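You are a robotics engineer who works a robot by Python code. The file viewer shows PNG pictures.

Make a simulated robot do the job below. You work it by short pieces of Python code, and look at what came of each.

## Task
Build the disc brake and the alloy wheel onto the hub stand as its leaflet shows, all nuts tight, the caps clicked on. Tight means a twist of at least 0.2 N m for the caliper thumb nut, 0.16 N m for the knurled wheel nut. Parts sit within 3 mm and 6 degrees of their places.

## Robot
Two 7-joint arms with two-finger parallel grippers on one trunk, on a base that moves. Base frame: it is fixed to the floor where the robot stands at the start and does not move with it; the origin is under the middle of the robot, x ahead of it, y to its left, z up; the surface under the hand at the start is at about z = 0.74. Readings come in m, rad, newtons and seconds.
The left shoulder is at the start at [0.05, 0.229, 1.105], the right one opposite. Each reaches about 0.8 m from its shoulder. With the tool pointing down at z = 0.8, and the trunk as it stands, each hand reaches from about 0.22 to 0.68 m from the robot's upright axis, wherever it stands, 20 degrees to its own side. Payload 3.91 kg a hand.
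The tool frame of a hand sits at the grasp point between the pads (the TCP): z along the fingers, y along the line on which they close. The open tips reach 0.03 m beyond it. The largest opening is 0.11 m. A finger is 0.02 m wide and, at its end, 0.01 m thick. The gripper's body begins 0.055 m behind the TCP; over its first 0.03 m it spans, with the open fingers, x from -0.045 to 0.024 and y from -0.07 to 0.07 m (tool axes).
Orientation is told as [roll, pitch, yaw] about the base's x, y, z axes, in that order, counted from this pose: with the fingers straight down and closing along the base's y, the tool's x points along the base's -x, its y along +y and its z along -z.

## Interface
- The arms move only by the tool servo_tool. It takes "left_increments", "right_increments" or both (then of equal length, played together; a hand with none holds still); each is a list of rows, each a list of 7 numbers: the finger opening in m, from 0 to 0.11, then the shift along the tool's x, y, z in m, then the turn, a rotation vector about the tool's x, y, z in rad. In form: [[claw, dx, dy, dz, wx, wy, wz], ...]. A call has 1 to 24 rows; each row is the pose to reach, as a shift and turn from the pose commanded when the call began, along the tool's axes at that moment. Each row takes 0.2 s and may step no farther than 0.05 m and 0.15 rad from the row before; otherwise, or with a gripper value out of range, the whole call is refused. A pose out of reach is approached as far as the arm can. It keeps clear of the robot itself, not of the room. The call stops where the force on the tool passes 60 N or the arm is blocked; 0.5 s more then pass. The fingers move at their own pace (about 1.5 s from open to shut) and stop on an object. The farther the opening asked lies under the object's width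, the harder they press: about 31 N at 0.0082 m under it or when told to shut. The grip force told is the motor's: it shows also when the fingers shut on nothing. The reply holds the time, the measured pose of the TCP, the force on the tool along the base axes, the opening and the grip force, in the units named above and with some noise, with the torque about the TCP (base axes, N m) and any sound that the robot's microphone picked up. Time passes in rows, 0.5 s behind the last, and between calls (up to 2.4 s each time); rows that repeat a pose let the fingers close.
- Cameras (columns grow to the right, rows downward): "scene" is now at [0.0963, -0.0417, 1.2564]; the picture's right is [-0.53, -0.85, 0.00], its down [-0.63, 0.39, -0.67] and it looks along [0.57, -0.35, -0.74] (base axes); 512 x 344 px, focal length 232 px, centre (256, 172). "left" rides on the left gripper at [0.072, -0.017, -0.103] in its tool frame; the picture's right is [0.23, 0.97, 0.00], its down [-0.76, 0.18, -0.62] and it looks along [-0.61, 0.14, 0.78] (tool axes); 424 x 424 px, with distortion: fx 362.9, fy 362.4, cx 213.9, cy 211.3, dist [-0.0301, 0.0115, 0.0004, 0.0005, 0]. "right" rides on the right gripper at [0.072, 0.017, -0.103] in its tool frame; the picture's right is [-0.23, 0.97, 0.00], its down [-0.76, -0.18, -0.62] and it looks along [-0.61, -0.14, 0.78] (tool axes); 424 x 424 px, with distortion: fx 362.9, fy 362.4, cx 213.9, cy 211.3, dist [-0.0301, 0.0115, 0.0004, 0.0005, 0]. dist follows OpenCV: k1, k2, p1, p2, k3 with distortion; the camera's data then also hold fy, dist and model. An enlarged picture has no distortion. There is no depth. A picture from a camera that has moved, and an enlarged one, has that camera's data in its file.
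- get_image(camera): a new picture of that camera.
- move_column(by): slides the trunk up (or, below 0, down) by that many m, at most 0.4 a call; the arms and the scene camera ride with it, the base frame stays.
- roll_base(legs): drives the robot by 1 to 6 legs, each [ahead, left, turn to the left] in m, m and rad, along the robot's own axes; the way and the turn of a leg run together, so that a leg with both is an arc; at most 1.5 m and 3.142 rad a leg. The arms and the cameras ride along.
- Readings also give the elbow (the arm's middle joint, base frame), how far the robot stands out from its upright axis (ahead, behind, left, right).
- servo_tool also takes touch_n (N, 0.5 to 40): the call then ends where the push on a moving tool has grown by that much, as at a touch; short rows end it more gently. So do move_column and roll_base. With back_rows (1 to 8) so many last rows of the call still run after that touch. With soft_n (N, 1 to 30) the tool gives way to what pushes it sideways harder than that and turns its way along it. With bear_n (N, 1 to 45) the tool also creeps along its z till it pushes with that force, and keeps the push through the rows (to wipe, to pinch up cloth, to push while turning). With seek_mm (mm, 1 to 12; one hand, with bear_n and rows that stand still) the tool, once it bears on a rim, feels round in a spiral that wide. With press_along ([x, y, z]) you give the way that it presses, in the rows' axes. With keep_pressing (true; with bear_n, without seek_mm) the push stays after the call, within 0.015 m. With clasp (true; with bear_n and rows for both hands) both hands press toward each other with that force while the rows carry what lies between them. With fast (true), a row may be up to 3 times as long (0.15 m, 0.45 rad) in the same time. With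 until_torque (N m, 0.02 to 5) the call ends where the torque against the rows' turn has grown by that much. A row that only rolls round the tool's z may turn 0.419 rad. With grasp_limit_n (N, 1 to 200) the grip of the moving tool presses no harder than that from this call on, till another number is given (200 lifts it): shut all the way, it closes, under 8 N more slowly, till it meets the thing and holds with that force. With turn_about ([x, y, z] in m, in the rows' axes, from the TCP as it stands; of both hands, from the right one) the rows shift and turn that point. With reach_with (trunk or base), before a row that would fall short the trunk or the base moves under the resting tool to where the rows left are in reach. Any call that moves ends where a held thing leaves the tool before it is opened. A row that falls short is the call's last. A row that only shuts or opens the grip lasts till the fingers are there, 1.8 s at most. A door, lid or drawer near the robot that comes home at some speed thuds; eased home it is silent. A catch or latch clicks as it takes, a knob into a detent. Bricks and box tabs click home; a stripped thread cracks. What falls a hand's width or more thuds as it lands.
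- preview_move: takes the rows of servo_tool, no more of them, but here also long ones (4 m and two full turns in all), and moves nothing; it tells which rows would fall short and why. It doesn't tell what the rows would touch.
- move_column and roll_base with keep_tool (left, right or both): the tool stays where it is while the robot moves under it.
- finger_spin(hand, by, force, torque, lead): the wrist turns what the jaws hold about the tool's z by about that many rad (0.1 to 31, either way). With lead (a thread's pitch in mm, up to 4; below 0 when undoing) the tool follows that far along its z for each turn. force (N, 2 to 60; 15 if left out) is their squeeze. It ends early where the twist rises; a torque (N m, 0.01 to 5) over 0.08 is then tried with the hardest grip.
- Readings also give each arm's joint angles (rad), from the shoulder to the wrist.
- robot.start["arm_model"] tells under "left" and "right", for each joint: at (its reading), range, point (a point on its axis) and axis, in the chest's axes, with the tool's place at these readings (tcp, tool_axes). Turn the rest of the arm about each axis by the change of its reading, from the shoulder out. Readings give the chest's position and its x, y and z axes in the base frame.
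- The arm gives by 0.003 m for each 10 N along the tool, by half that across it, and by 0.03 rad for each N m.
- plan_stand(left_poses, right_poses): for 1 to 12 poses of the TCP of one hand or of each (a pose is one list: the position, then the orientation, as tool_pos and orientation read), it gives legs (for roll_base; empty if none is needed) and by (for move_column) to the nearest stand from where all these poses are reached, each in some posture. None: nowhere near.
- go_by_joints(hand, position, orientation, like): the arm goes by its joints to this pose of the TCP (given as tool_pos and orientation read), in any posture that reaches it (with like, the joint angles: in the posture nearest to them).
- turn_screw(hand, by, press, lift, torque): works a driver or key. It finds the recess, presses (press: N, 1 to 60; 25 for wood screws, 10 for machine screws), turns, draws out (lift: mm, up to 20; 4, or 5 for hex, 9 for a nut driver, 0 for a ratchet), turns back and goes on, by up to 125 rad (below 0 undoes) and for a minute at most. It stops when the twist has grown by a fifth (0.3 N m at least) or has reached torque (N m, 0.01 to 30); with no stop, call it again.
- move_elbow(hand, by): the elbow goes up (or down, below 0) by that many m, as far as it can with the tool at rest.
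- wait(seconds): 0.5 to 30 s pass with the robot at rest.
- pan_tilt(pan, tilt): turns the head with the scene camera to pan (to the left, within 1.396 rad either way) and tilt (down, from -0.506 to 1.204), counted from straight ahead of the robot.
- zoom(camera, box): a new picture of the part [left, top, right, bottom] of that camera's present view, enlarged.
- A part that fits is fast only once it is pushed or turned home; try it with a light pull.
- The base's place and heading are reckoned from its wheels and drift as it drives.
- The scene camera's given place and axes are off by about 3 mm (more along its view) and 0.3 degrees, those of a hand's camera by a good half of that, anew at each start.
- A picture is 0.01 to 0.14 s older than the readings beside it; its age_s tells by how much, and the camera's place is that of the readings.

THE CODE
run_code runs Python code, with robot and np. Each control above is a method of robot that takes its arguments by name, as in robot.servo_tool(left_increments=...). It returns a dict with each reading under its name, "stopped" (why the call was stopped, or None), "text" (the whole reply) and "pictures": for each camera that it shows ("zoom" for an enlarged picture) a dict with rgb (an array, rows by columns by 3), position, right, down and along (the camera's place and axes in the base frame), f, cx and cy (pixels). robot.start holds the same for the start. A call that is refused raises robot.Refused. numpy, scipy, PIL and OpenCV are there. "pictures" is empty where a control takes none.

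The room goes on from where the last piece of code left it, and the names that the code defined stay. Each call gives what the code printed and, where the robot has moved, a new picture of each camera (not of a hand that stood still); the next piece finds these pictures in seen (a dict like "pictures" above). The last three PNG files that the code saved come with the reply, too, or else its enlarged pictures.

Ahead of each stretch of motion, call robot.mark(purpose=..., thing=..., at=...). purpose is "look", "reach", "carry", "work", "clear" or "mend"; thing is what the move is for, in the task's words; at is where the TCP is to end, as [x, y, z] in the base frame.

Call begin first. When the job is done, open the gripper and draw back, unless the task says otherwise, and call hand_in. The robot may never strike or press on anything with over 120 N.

Request:
begin()

```text
The code runs in /workdir/runs/start0.
clock: 0.0
left_tool_pos: [0.352, -0.0121, 1.1182]
left_orientation: [0.001, -0.003, 0.0]
left_force: [-0.4, -0.5, -0.4]
left_torque: [0.0, 0.0, -0.02]
left_grip_width: 0.11
left_gripper_force: 0.0
left_joint angles: [1.913, 0.202, -1.283, 1.679, -1.182, 1.871, -1.557]
left_elbow: [0.3377, 0.2748, 1.2132]
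right_tool_pos: [0.3364, -0.3491, 1.074]
right_orientation: [0.001, -0.001, 0.0]
right_force: [0.2, -0.1, -0.1]
right_torque: [-0.03, 0.02, -0.02]
right_grip_width: 0.1099
right_gripper_force: 0.1
right_joint angles: [-0.072, 2.03, 0.372, 2.058, -1.033, 1.592, -2.545]
right_elbow: [0.0805, -0.5054, 1.2468]
trunk travel left (down, up): [-0.325, 0.178]
robot x, y, heading: [-0.001, 0.0005, 0.004]
stands out: [0.409, 0.295, 0.331, 0.577]
chest position: [-0.0004, 0.0004, 1.1052]
chest axes: [[1.0, 0.0, 0.0], [0.0, 1.0, 0.0], [0.0, 0.0, 1.0]]
head pan, tilt: [-0.557, 0.834]
at 0 s; pictures: scene, right, left
```

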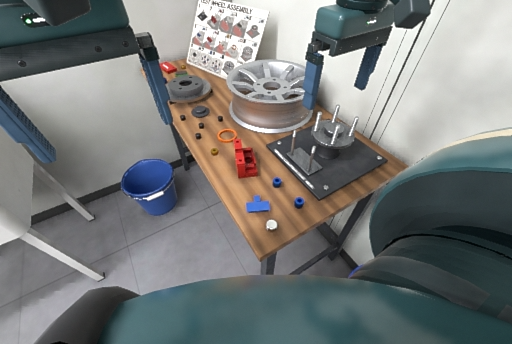

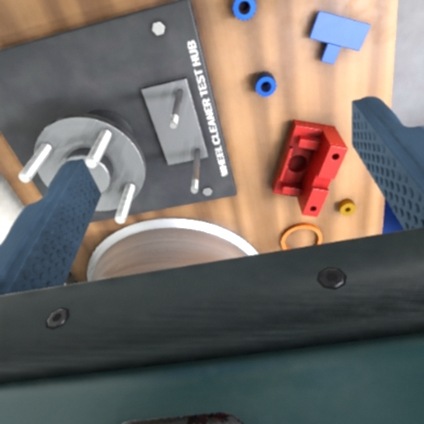

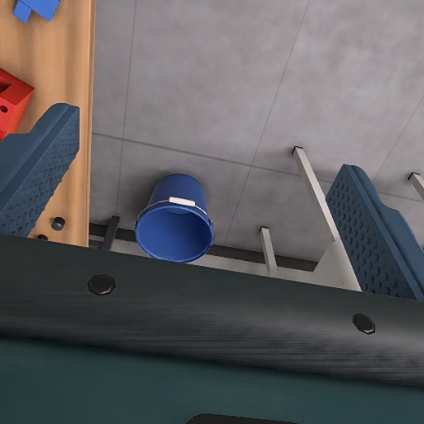

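```python
import numpy as np
from PIL import Image
print(robot.start.keys())
print(robot.start['arm_model'])
for k,v in robot.start['pictures'].items():
    print(k,{a:b for a,b in v.items() if a!='rgb'})
z=robot.zoom(camera='scene',box=[180,0,280,85])
print(z['text'])
p=z['pictures']['zoom']; print(p['rgb'].shape)
Image.fromarray(p['rgb']).save('z1.png')
z=robot.zoom(camera='scene',box=[150,50,270,170])
Image.fromarray(z['pictures']['zoom']['rgb']).save('z2.png')
z=robot.zoom(camera='scene',box=[220,90,400,250])
Image.fromarray(z['pictures']['zoom']['rgb']).save('z3.png')
```

```text
dict_keys(['stopped', 'text', 'clock', 'left_tool_pos', 'left_orientation', 'left_force', 'left_torque', 'left_grip_width', 'left_gripper_force', 'left_joint angles', 'left_elbow', 'right_tool_pos', 'right_orientation', 'right_force', 'right_torque', 'right_grip_width', 'right_gripper_force', 'right_joint angles', 'right_elbow', 'trunk travel left (down, up)', 'robot x, y, heading', 'stands out', 'chest position', 'chest axes', 'head pan, tilt', 'pictures', 'arm_model'])
{'left': {'at': [1.91323, 0.20246, -1.28247, 1.67848, -1.18106, 1.87064, -1.55614], 'range': [[-1.15192, 2.96706], [-0.40143, 2.56563], [-2.56563, 2.56563], [0.03491, 2.51327], [-2.86234, 2.86234], [-2.00713, 2.00713], [-3.00197, 3.00197]], 'point': [[0.05, 0.1646, 0.0], [0.05, 0.229, 0.0], [0.1358, 0.2477, 0.0306], [0.3378, 0.2725, 0.1086], [0.355, 0.1828, 0.1442], [0.3522, -0.0121, 0.2045], [0.3522, -0.0121, 0.1495]], 'axis': [[0.0, -1.0, 0.0], [-0.3358, 0.0, 0.9419], [-0.9227, -0.2011, -0.329], [0.3758, -0.2785, -0.8839], [0.0135, 0.9553, -0.2952], [0.9999, -0.0142, -0.0002], [0.0002, -0.0001, 1.0]], 'slides': [False, False, False, False, False, False, False], 'tcp': [0.3522, -0.012, 0.0145], 'tool_axes': [[-1.0, -0.0004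, 0.0002], [-0.0004, 1.0, 0.0001], [-0.0002, 0.0001, -1.0]]}, 'right': {'at': [-0.07191, 2.02964, 0.37193, 2.05844, -1.03341, 1.59122, -2.54452], 'range': [[-1.15192, 2.96706], [-0.40143, 2.56563], [-2.56563, 2.56563], [0.03491, 2.51327], [-2.86234, 2.86234], [-2.00713, 2.00713], [-3.00197, 3.00197]], 'point': [[0.05, -0.1646, 0.0], [0.05, -0.229, 0.0], [0.053, -0.3124, 0.0411], [0.0789, -0.5037, 0.1421], [0.1678, -0.4641, 0.1543], [0.3364, -0.3494, 0.1586], [0.3364, -0.3493, 0.1036]], 'axis': [[0.0, -1.0, 0.0], [-0.9974, 0.0, 0.0719], [0.0318, -0.8966, 0.4417], [-0.3025, 0.4126, 0.8592], [0.8267, 0.5623, 0.021], [-0.5624, 0.8269, 0.0007], [0.0001, 0.0009, -1.0]], 'slides': [False, False, False, False, False, False, False], 'tcp': [0.3364, -0.3492, -0.0314], 'tool_axes': [[-1.0, -0.0002, -0.0001], [-0.0002, 1.0, 0.0009], [0.0001, 0.0009, -1.0]]}}
scene {'position': array([ 0.0963, -0.0417,  1.2564]), 'right': array([-0.5285, -0.8489,  0.    ]), 'down': array([-0.6289,  0.3916, -0.6717]), 'along': array([ 0.5702, -0.355 , -0.7408]), 'f': 231.6, 'cx': 256.0, 'cy': 172.0, 'age_s': 0.021}
right {'position': array([ 0.2643, -0.3315,  1.1749]), 'right': array([2.277e-01, 9.737e-01, 5.000e-04]), 'down': array([ 0.7612, -0.1783,  0.6236]), 'along': array([ 0.6073, -0.1417, -0.7817]), 'f': 362.9, 'cx': 213.9, 'cy': 211.3, 'fy': 362.4, 'dist': array([-0.0301,  0.0115,  0.0004,  0.0005,  0.    ]), 'model': 'radial', 'age_s': 0.022}
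left {'position': array([ 0.2806, -0.0295,  1.2239]), 'right': array([-2.262e-01,  9.741e-01, -8.000e-04]), 'down': array([0.7606, 0.1772, 0.6247]), 'along': array([ 0.6086,  0.1406, -0.781 ]), 'f': 362.9, 'cx': 213.9, 'cy': 211.3, 'fy': 362.4, 'dist': array([-0.0301,  0.0115,  0.0004,  0.0005,  0.    ]), 'model': 'radial', 'age_s': 0.026}
4.05 times; it has an f, cx and cy of its own
(344, 512, 3)
at 0 s; pictures: z1.png, z2.png, z3.png
```

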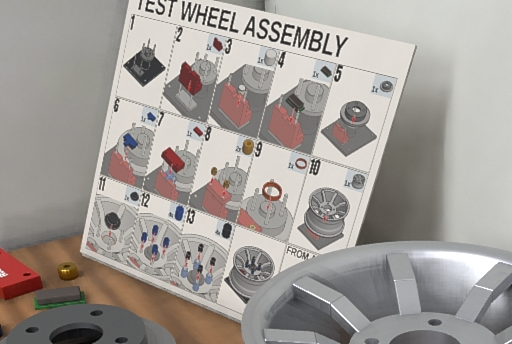

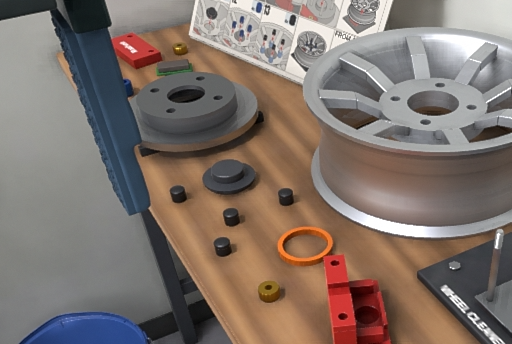

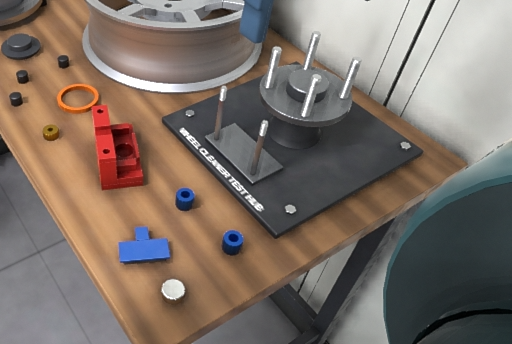

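```python
def zs(cam,box,name,scale=2):
    z=robot.zoom(camera=cam,box=box)
    p=z['pictures']['zoom']
    im=Image.fromarray(p['rgb'])
    if scale!=1: im=im.resize((int(im.width*scale),int(im.height*scale)),Image.LANCZOS)
    im.save(name)
    return p
p=zs('scene',[186,5,246,45],'z1.png',2.5)
p=zs('scene',[220,10,280,50],'z2.png',2.5)
p=zs('scene',[182,36,250,82],'z3.png',2.5)
```

```text
at 0 s; pictures: z1.png, z2.png, z3.png
```

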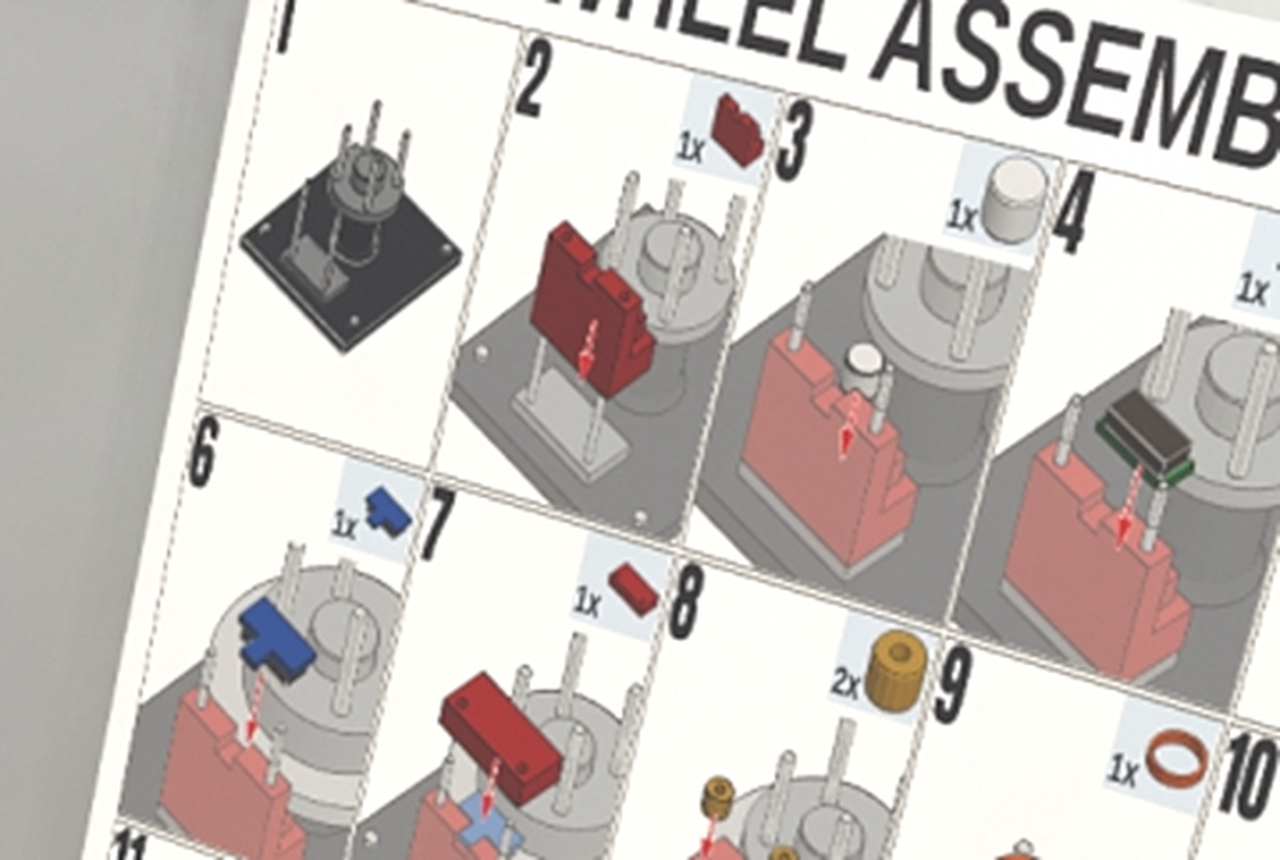

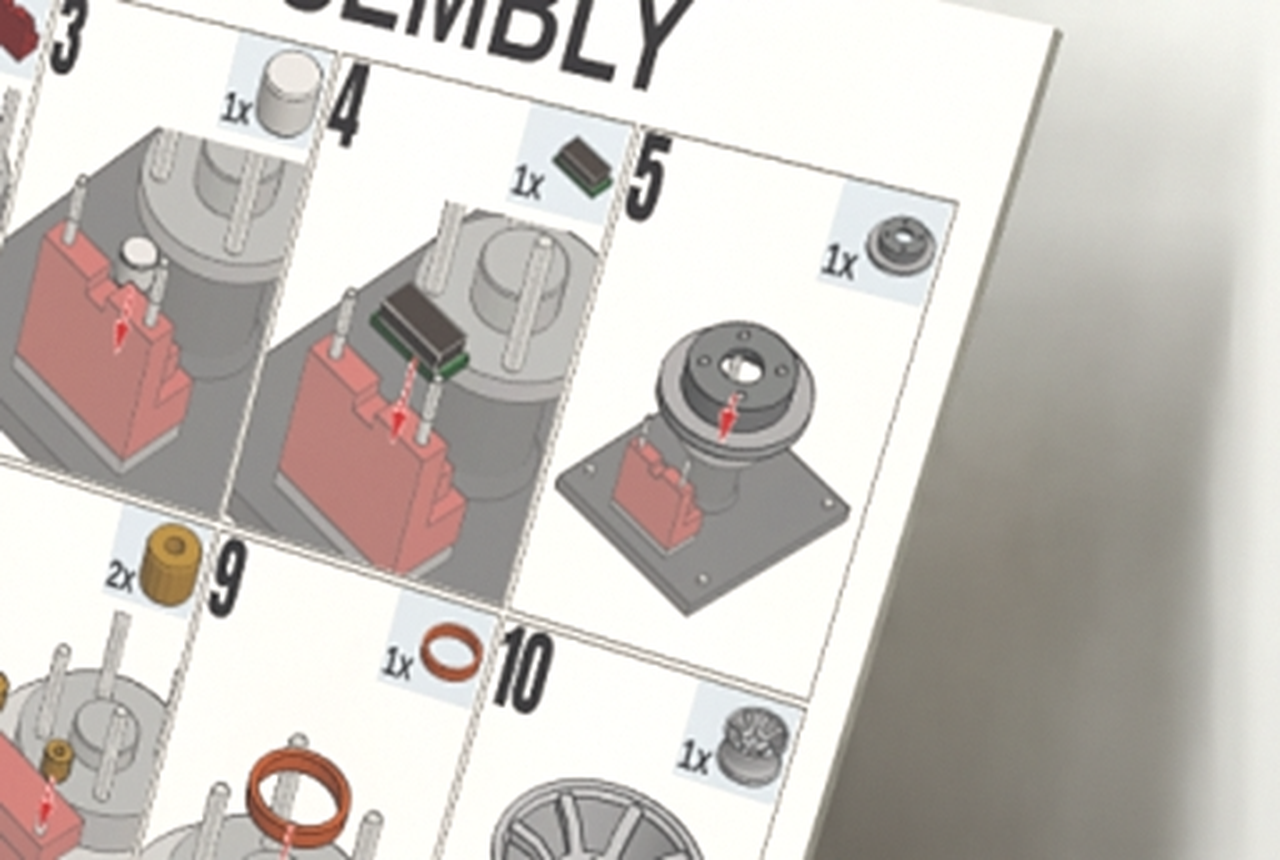

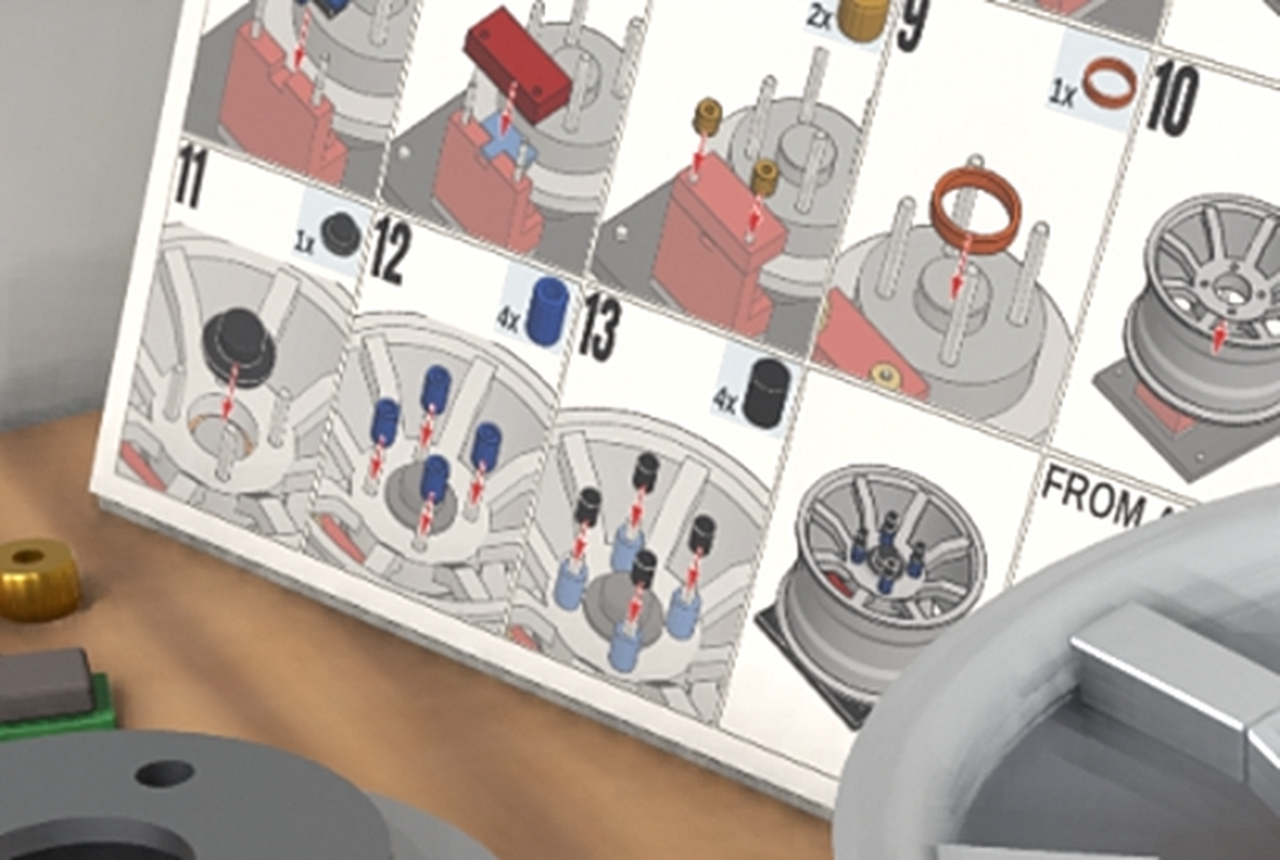

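```python
import cv2
def proj(p,P):
    P=np.atleast_2d(np.array(P,float)); d=P-np.array(p['position'])
    x=d@np.array(p['right']); y=d@np.array(p['down']); z=d@np.array(p['along'])
    x=x/z;y=y/z
    if 'dist' in p and p['dist'] is not None:
        k1,k2,p1,p2,k3=p['dist']; r2=x*x+y*y; f=1+k1*r2+k2*r2*r2+k3*r2**3
        x,y=x*f+2*p1*x*y+p2*(r2+2*x*x), y*f+p1*(r2+2*y*y)+2*p2*x*y
    uv=np.stack([p['cx']+p['f']*x,p['cy']+p.get('fy',p['f'])*y],1)
    uv[z<=0]=-1e4
    return uv
def ray(p,u,v):
    x=(u-p['cx'])/p['f']; y=(v-p['cy'])/p.get('fy',p['f'])
    if 'dist' in p and p['dist'] is not None:
        k1,k2,p1,p2,k3=p['dist']; x0,y0=x,y
        for i in range(10):
            r2=x*x+y*y; f=1+k1*r2+k2*r2*r2+k3*r2**3
            x=(x0-(2*p1*x*y+p2*(r2+2*x*x)))/f; y=(y0-(p1*(r2+2*y*y)+2*p2*x*y))/f
    d=x*np.array(p['right'])+y*np.array(p['down'])+np.array(p['along'])
    return d/np.linalg.norm(d)
def onz(p,u,v,z):
    d=ray(p,u,v); o=np.array(p['position']); return o+d*(z-o[2])/d[2]
def tri(obs):
    A=np.zeros((3,3));b=np.zeros(3)
    for p,u,v in obs:
        d=ray(p,u,v);M=np.eye(3)-np.outer(d,d);A+=M;b+=M@np.array(p['position'])
    X=np.linalg.solve(A,b)
    res=[np.linalg.norm(np.cross(X-np.array(p['position']),ray(p,u,v))) for p,u,v in obs]
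    return X,np.round(res,4)
def topview(p,z,xr,yr,res=0.001,grid=0.05):
    # up=+x, left=+y
    xs=np.arange(xr[1],xr[0],-res); ys=np.arange(yr[1],yr[0],-res)
    X,Y=np.meshgrid(xs,ys,indexing='ij')
    uv=proj(p,np.stack([X.ravel(),Y.ravel(),np.full(X.size,z)],1)).reshape(X.shape+(2,)).astype(np.float32)
    im=cv2.remap(np.ascontiguousarray(p['rgb']),uv[...,0],uv[...,1],cv2.INTER_CUBIC)
    if grid:
        for x in np.arange(np.ceil(xr[0]/grid)*grid,xr[1],grid):
            r=int(round((xr[1]-x)/res)); cv2.line(im,(0,r),(12,r),(0,255,0),1); cv2.putText(im,'%.3f'%x,(14,r+4),0,0.4,(0,255,0),1)
        for y in np.arange(np.ceil(yr[0]/grid)*grid,yr[1],grid):
            c=int(round((yr[1]-y)/res)); cv2.line(im,(c,0),(c,12),(0,255,0),1); cv2.putText(im,'%.3f'%y,(c-20,24),0,0.4,(0,255,0),1)
        for x in np.arange(np.ceil(xr[0]/grid)*grid,xr[1],grid):
            for y in np.arange(np.ceil(yr[0]/grid)*grid,yr[1],grid):
                cv2.circle(im,(int(round((yr[1]-y)/res)),int(round((xr[1]-x)/res))),1,(0,255,0),-1)
    return im
S0=robot.start['pictures']
pz=robot.zoom(camera='scene',box=[120,20,420,270])['pictures']['zoom']
print({a:b for a,b in pz.items() if a!='rgb'})
Image.fromarray(topview(pz,0.74,(0.15,1.35),(-0.75,-0.05))).save('z1.png')
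p=zs('scene',[140,55,220,115],'z2.png',2)
p=zs('right',[0,0,424,300],'z3.png',2)
```

```text
{'position': array([ 0.0963, -0.0417,  1.2564]), 'right': array([-0.5285, -0.8489,  0.    ]), 'down': array([-0.6289,  0.3916, -0.6717]), 'along': array([ 0.5702, -0.355 , -0.7408]), 'f': 318.7, 'cx': 236.7, 'cy': 209.2, 'age_s': 0.021}
at 0 s; pictures: z1.png, z2.png, z3.png
```

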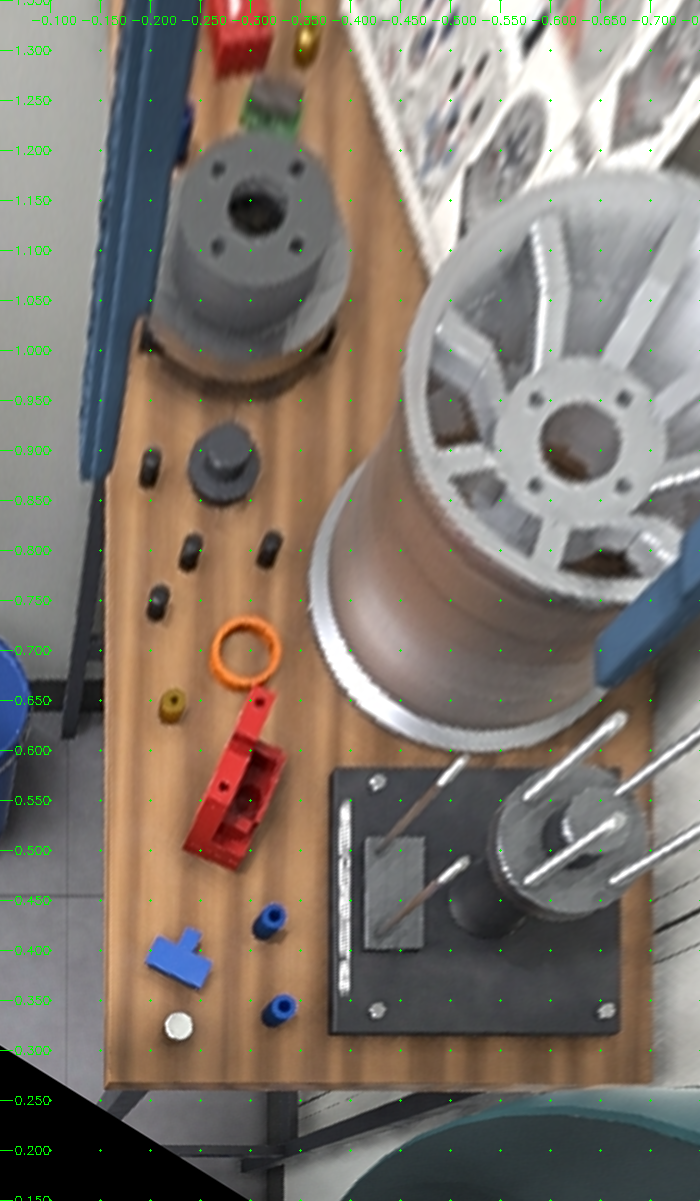

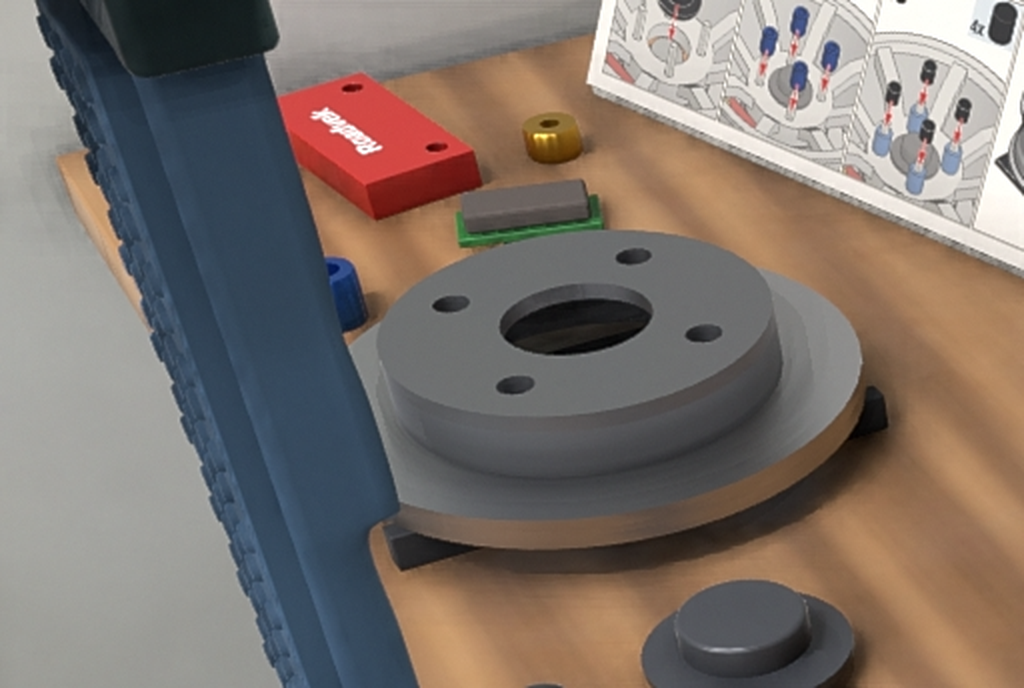

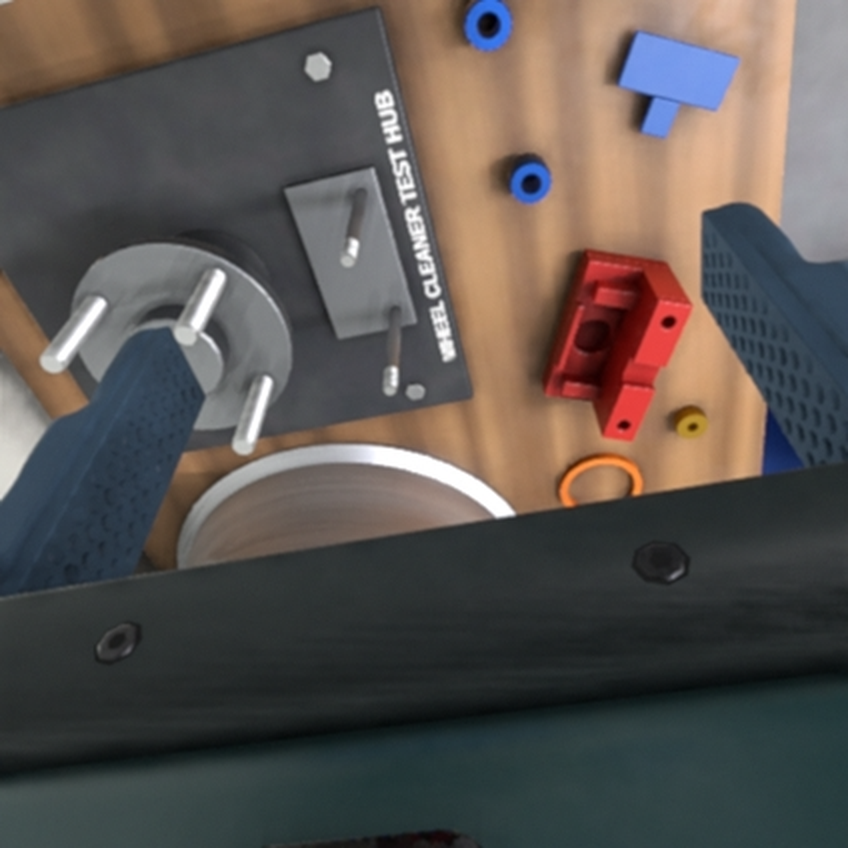

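```python
sc=S0['scene']; L0=S0['left']; R0=S0['right']
for n,(u,v) in dict(bucket_base=(158,208),leg1=(93,219),leg2=(102,279),farleg=(186,170),legB=(270,272)).items():
    print(n,onz(sc,u,v,0).round(3))
for n,(u,v) in dict(bucket=(178,195),leg1=(264,229),leg2=(297,149),leg3=(412,176),farleg=(115,217)).items():
    print(n,onz(L0,u,v,0).round(3))
print(tri([(sc,148,178),(L0,175,232)]))
Image.fromarray(topview(sc,0.0,(0.2,2.0),(-1.0,1.0),res=0.002,grid=0.2)).save('z1.png')
p=zs('scene',[0,100,256,344],'z2.png',2)
p=zs('scene',[230,170,430,304],'z3.png',2)
```

```text
bucket_base [1.131 0.055 0.   ]
leg1 [1.263 0.419 0.   ]
leg2 [0.851 0.425 0.   ]
farleg [ 1.353 -0.216  0.   ]
legB [ 0.421 -0.331  0.   ]
bucket [1.183 0.025 0.   ]
leg1 [1.283 0.433 0.   ]
leg2 [0.867 0.43  0.   ]
leg3 [0.875 0.927 0.   ]
farleg [ 1.364 -0.224  0.   ]
(array([1.20024547, 0.03102063, 0.21059401]), array([0.0024, 0.0024]))
at 0 s; pictures: z1.png, z2.png, z3.png
```

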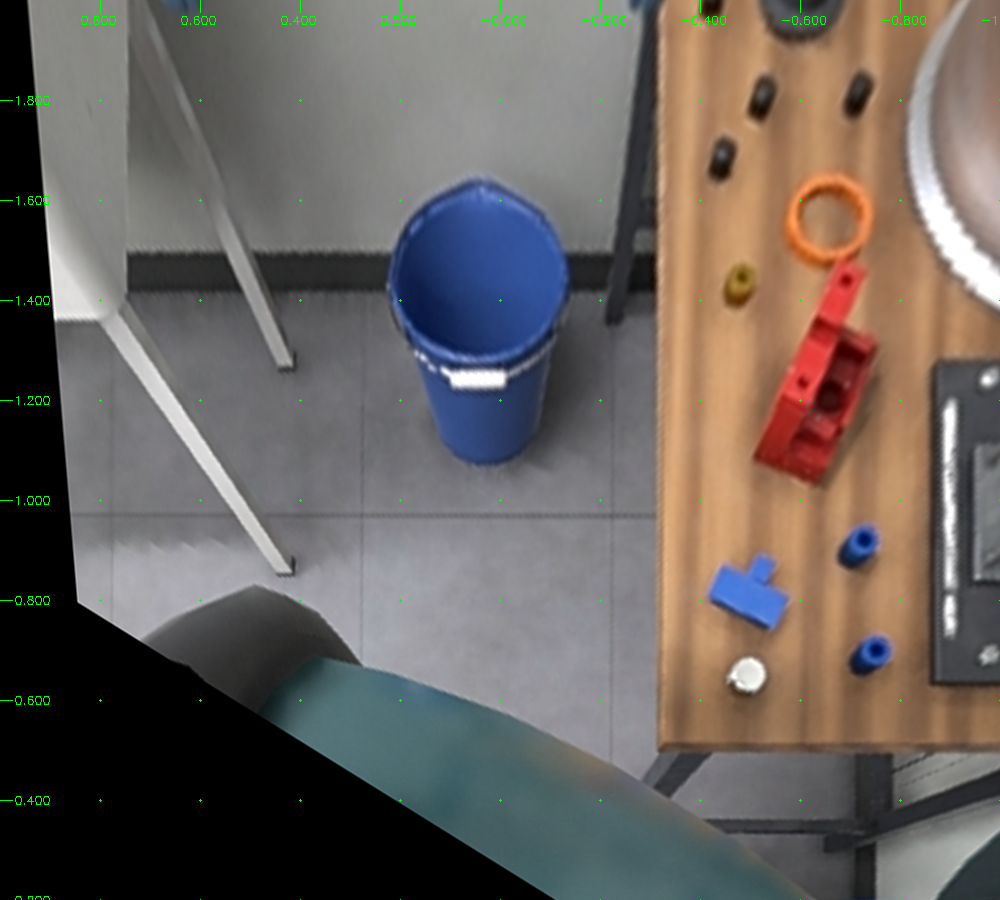

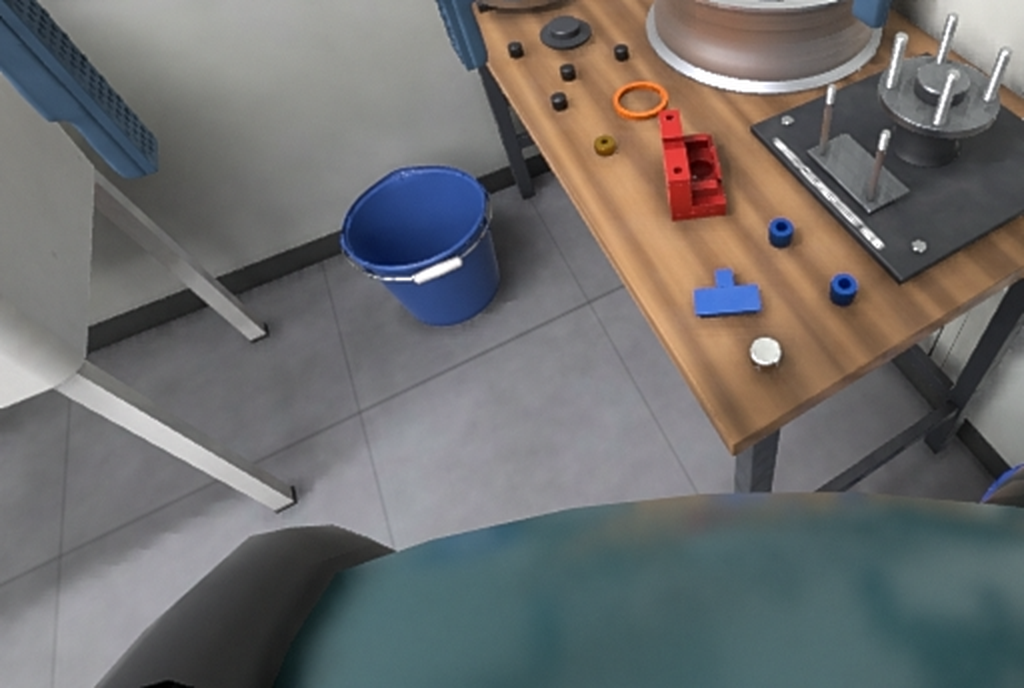

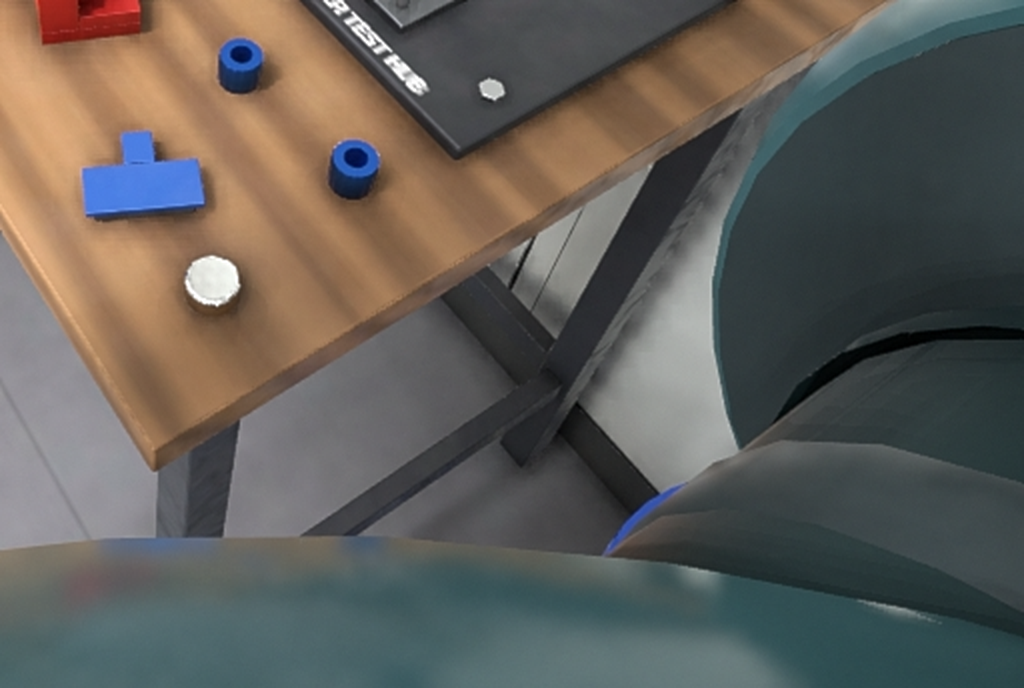

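```python
robot.mark(purpose='look',thing='floor in front of the table',at=[0.352,-0.012,1.118])
r=robot.pan_tilt(pan=0.6,tilt=0.75)
print(r['text'])
print(r['pictures'].keys())
```

```text
clock: 1.8
left_tool_pos: [0.352, -0.0121, 1.1182]
left_orientation: [0.001, -0.003, 0.0]
left_force: [0.5, 0.2, -0.6]
left_torque: [0.02, 0.02, 0.03]
left_grip_width: 0.11
left_gripper_force: 0.0
left_joint angles: [1.913, 0.202, -1.283, 1.679, -1.182, 1.871, -1.557]
left_elbow: [0.3377, 0.2748, 1.2132]
right_tool_pos: [0.3364, -0.3491, 1.074]
right_orientation: [0.0, -0.001, 0.0]
right_force: [0.5, 0.2, -0.6]
right_torque: [0.01, 0.01, -0.01]
right_grip_width: 0.1099
right_gripper_force: 0.0
right_joint angles: [-0.072, 2.03, 0.372, 2.058, -1.033, 1.592, -2.545]
right_elbow: [0.0805, -0.5054, 1.2468]
trunk travel left (down, up): [-0.325, 0.178]
robot x, y, heading: [-0.001, 0.0005, 0.004]
stands out: [0.409, 0.295, 0.331, 0.577]
chest position: [-0.0004, 0.0004, 1.1052]
chest axes: [[1.0, 0.0, 0.0], [0.0, 1.0, 0.0], [0.0, 0.0, 1.0]]
head pan, tilt: [0.599, 0.75]
dict_keys([])
at 2 s; pictures: scene
```

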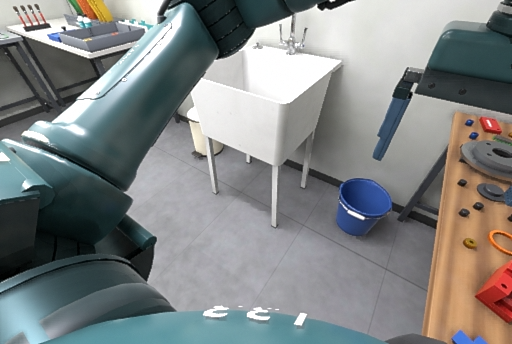

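```python
S1=seen['scene']; print({a:b for a,b in S1.items() if a!='rgb'})
p1=zs('scene',[432,105,512,165],'z1.png',2)
print({a:b for a,b in p1.items() if a!='rgb'})
p2=zs('scene',[170,20,370,240],'z2.png',2)
Image.fromarray(topview(S1,0.0,(0.0,1.8),(-0.4,1.6),res=0.002,grid=0.2)).save('z3.png')
for n,(u,v) in dict(legA=(275,227),legB=(304,188),legC=(214,193)).items():
    print(n,onz(S1,u,v,0).round(3))
import math
for poses in ([[0.45,-0.53,0.9,0,0,-1.57]],[[1.33,-0.28,0.77,0,0,-0.8]],[[0.45,-0.53,0.9,0,0,-1.57],[0.315,-0.222,0.76,0,0,-1.57]]):
    try: print(robot.plan_stand(right_poses=poses)['text'])
    except Exception as e: print(e)
try: print(robot.plan_stand(left_poses=[[1.33,-0.28,0.77,0,0,-0.8]],right_poses=[[0.45,-0.53,0.9,0,0,-1.57]])['text'])
except Exception as e: print(e)
```

```text
{'position': array([0.0977, 0.0468, 1.2632]), 'right': array([ 0.5642, -0.8256,  0.    ]), 'down': array([-0.5632, -0.3849, -0.7312]), 'along': array([ 0.6037,  0.4125, -0.6822]), 'f': 231.6, 'cx': 256.0, 'cy': 172.0, 'age_s': 0.031}
{'position': array([0.0977, 0.0468, 1.2632]), 'right': array([ 0.5642, -0.8256,  0.    ]), 'down': array([-0.5632, -0.3849, -0.7312]), 'along': array([ 0.6037,  0.4125, -0.6822]), 'f': 1327.9, 'cx': -955.7, 'cy': 384.1, 'age_s': 0.031}
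legA [0.86  0.421 0.   ]
legB [1.273 0.417 0.   ]
legC [0.858 0.937 0.   ]
legs: [[0.0, 0.0, 0.262]]
by: 0.0
legs: [[0.675, 0.075, 0.0], [0.0, 0.0, 0.524]]
by: -0.1
legs: []
by: 0.0
legs: [[0.675, 0.0, 0.0], [0.0, 0.0, -1.571]]
by: -0.1
at 2 s; pictures: scene, z1.png, z2.png, z3.png
```

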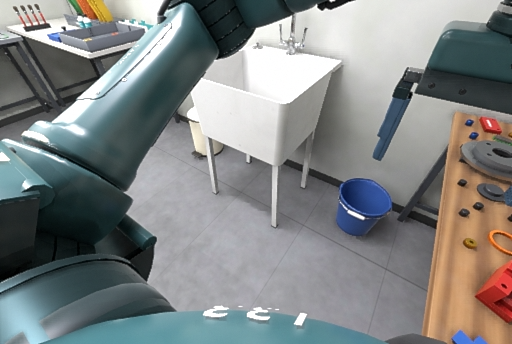

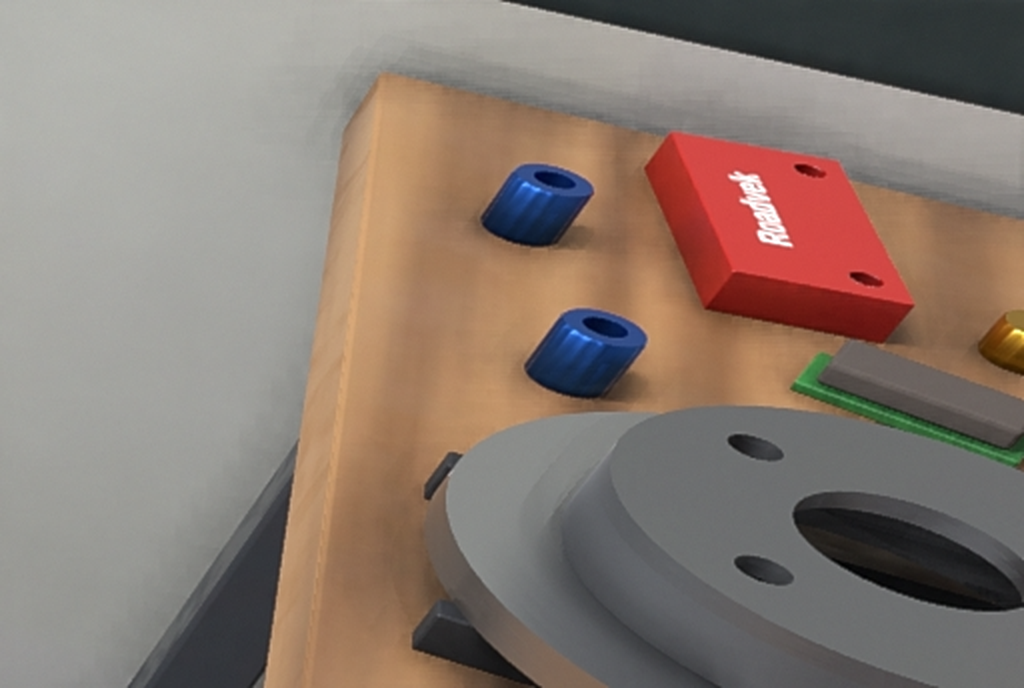

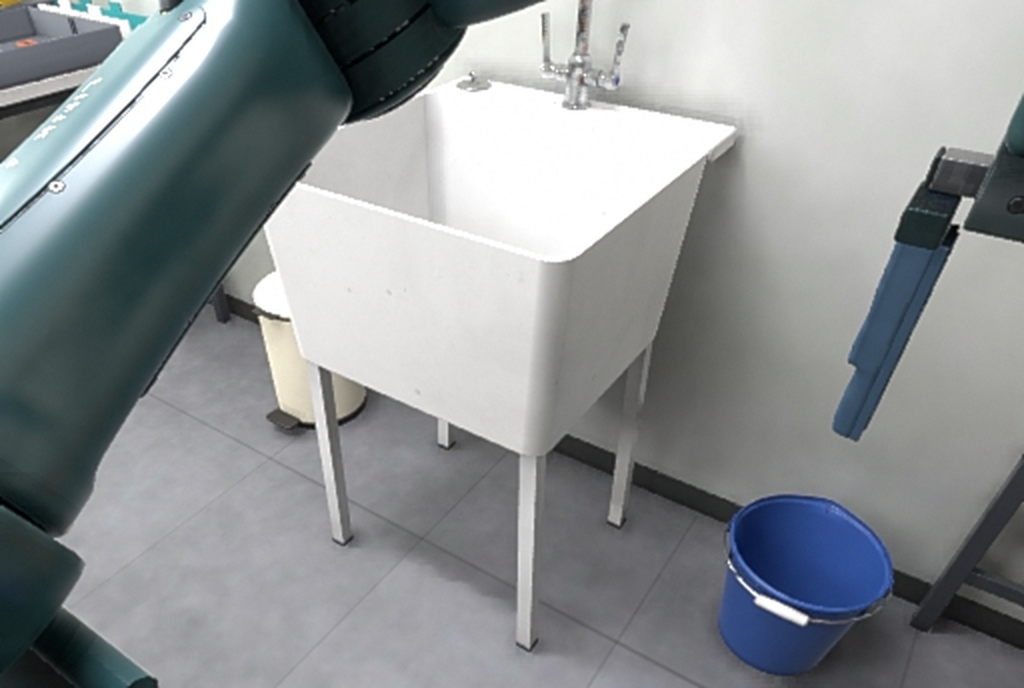

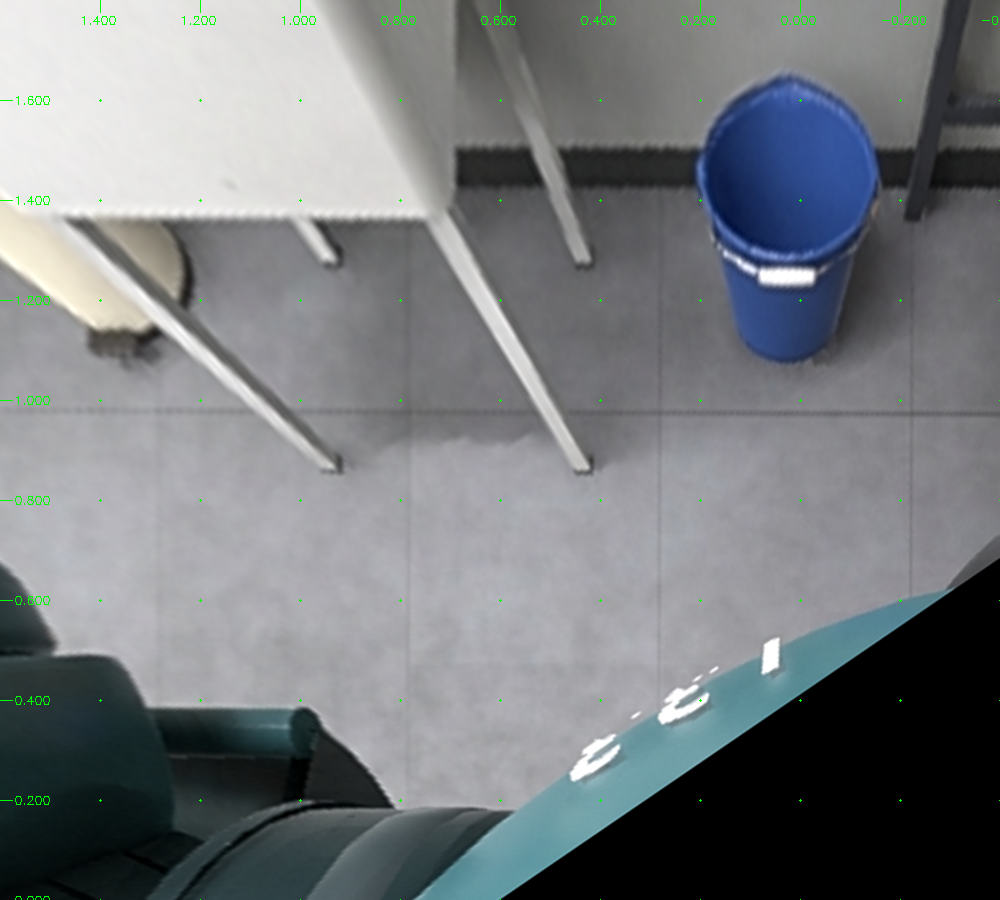

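```python
from scipy.spatial.transform import Rotation as Rot, Slerp
RD=np.diag([-1.,1,-1])
def Rof(rpy): return Rot.from_euler('xyz',rpy).as_matrix()@RD
def rpy_of(R): return Rot.from_matrix(R@RD).as_euler('xyz')
def Ry(yaw): return Rof([0,0,yaw])
ST={}
def upd(r):
    for k,v in r.items():
        if k not in('pictures','text'): ST[k]=v
    return r
upd(r)
def pose(h): return np.array(ST[h+'_tool_pos'],float),Rof(ST[h+'_orientation'])
def brief(r,hands=('left','right')):
    print('t',r['clock'],'stopped:',r['stopped'])
    for h in hands:
        print(' ',h,'p',np.round(r[h+'_tool_pos'],4),'o',np.round(r[h+'_orientation'],3),'F',r[h+'_force'],'T',r[h+'_torque'],'w',r[h+'_grip_width'],'gf',r[h+'_gripper_force'],'q',np.round(r[h+'_joint angles'],2))
    known=('clock','left_','right_','trunk','robot x','stands','chest','head')
    for l in r['text'].split('\n'):
        if not l.startswith(known): print('  >',l)
rows=[[0.11,0,0,0,0,0,-a] for a in [0.15,0.45,0.85,1.25,1.65,2.05,2.35,2.5]]
print(robot.preview_move(left_increments=rows)['text'])
robot.mark(purpose='look',thing='room for the base at the table',at=[0.352,-0.012,1.118])
r=upd(robot.servo_tool(left_increments=rows)); brief(r)
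print(r['stands out'])
```

```text
every row is in reach
t 3.7 stopped: None
  left p [ 0.3526 -0.0124  1.1183] o [-0.003 -0.004  2.508] F [-0.3, -0.1, 0.3] T [0.03, 0.01, -0.03] w 0.11 gf 0.0 q [ 2.34  0.22 -1.77  1.68 -0.82  1.51  0.72]
  right p [ 0.3364 -0.3491  1.074 ] o [ 0.    -0.001  0.   ] F [0.4, -0.1, 0.4] T [0.02, 0.0, 0.0] w 0.1099 gf 0.0 q [-0.07  2.03  0.37  2.06 -1.03  1.59 -2.54]
  > left joints allow a turn about the tool's z of: [4.014, -2.793]
[0.447, 0.295, 0.332, 0.577]
at 4 s; pictures: scene, left
```

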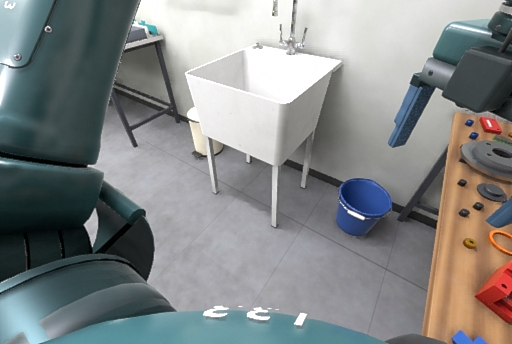

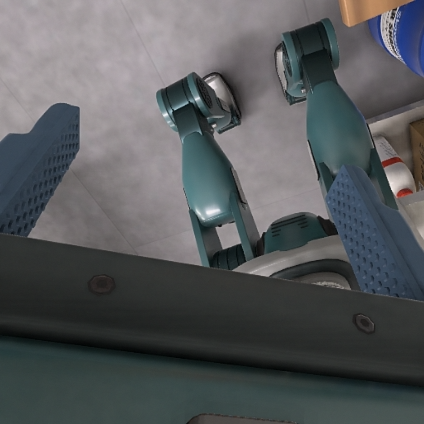

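```python
L1=seen['left']; print({a:b for a,b in L1.items() if a!='rgb'})
p=zs('left',[130,0,424,294],'z1.png',2.5)
for n,(u,v) in dict(wl=(215,75),wl2=(238,120),wr=(280,45),wr2=(295,103),hubL=(165,90),hubL2=(193,73),hubR=(285,35),hubR2=(328,18),body=(290,240),body2=(270,255),tab=(345,24)).items():
    print(n,[onz(L1,u,v,z).round(3).tolist() for z in (0.0,0.1,0.2,0.3,0.5,0.74)])
Image.fromarray(topview(L1,0.1,(-0.7,0.4),(-0.6,0.8),res=0.0015,grid=0.1)).save('z2.png')
```

```text
{'position': array([ 0.4209, -0.0436,  1.2227]), 'right': array([-0.3945, -0.9189, -0.0035]), 'down': array([-0.7175,  0.3056,  0.6259]), 'along': array([-0.574 ,  0.2495, -0.7799]), 'f': 362.9, 'cx': 213.9, 'cy': 211.3, 'fy': 362.4, 'dist': array([-0.0301,  0.0115,  0.0004,  0.0005,  0.    ]), 'model': 'radial', 'age_s': 0.032}
wl [[0.055, 0.114, 0.0], [0.085, 0.101, 0.1], [0.115, 0.089, 0.2], [0.145, 0.076, 0.3], [0.205, 0.05, 0.5], [0.276, 0.019, 0.74]]
wl2 [[-0.125, 0.101, 0.0], [-0.081, 0.089, 0.1], [-0.036, 0.078, 0.2], [0.009, 0.066, 0.3], [0.098, 0.042, 0.5], [0.205, 0.014, 0.74]]
wr [[0.061, -0.112, 0.0], [0.091, -0.107, 0.1], [0.12, -0.101, 0.2], [0.149, -0.095, 0.3], [0.208, -0.084, 0.5], [0.279, -0.071, 0.74]]
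wr2 [[-0.144, -0.105, 0.0], [-0.097, -0.1, 0.1], [-0.051, -0.095, 0.2], [-0.005, -0.09, 0.3], [0.087, -0.08, 0.5], [0.198, -0.068, 0.74]]
hubL [[0.076, 0.291, 0.0], [0.104, 0.264, 0.1], [0.132, 0.237, 0.2], [0.16, 0.209, 0.3], [0.217, 0.154, 0.5], [0.285, 0.089, 0.74]]
hubL2 [[0.09, 0.179, 0.0], [0.117, 0.161, 0.1], [0.144, 0.142, 0.2], [0.171, 0.124, 0.3], [0.225, 0.088, 0.5], [0.29, 0.044, 0.74]]
hubR [[0.084, -0.135, 0.0], [0.111, -0.128, 0.1], [0.139, -0.12, 0.2], [0.166, -0.113, 0.3], [0.222, -0.098, 0.5], [0.288, -0.08, 0.74]]
hubR2 [[0.079, -0.27, 0.0], [0.107, -0.251, 0.1], [0.135, -0.233, 0.2], [0.163, -0.214, 0.3], [0.219, -0.177, 0.5], [0.286, -0.133, 0.74]]
body [[-0.773, 0.092, 0.0], [-0.675, 0.081, 0.1], [-0.578, 0.069, 0.2], [-0.48, 0.058, 0.3], [-0.285, 0.036, 0.5], [-0.05, 0.01, 0.74]]
body2 [[-0.831, 0.207, 0.0], [-0.728, 0.186, 0.1], [-0.626, 0.166, 0.2], [-0.524, 0.145, 0.3], [-0.319, 0.104, 0.5], [-0.073, 0.055, 0.74]]
tab [[0.042, -0.314, 0.0], [0.073, -0.292, 0.1], [0.104, -0.27, 0.2], [0.135, -0.248, 0.3], [0.197, -0.204, 0.5], [0.271, -0.15, 0.74]]
at 4 s; pictures: z1.png, z2.png
```

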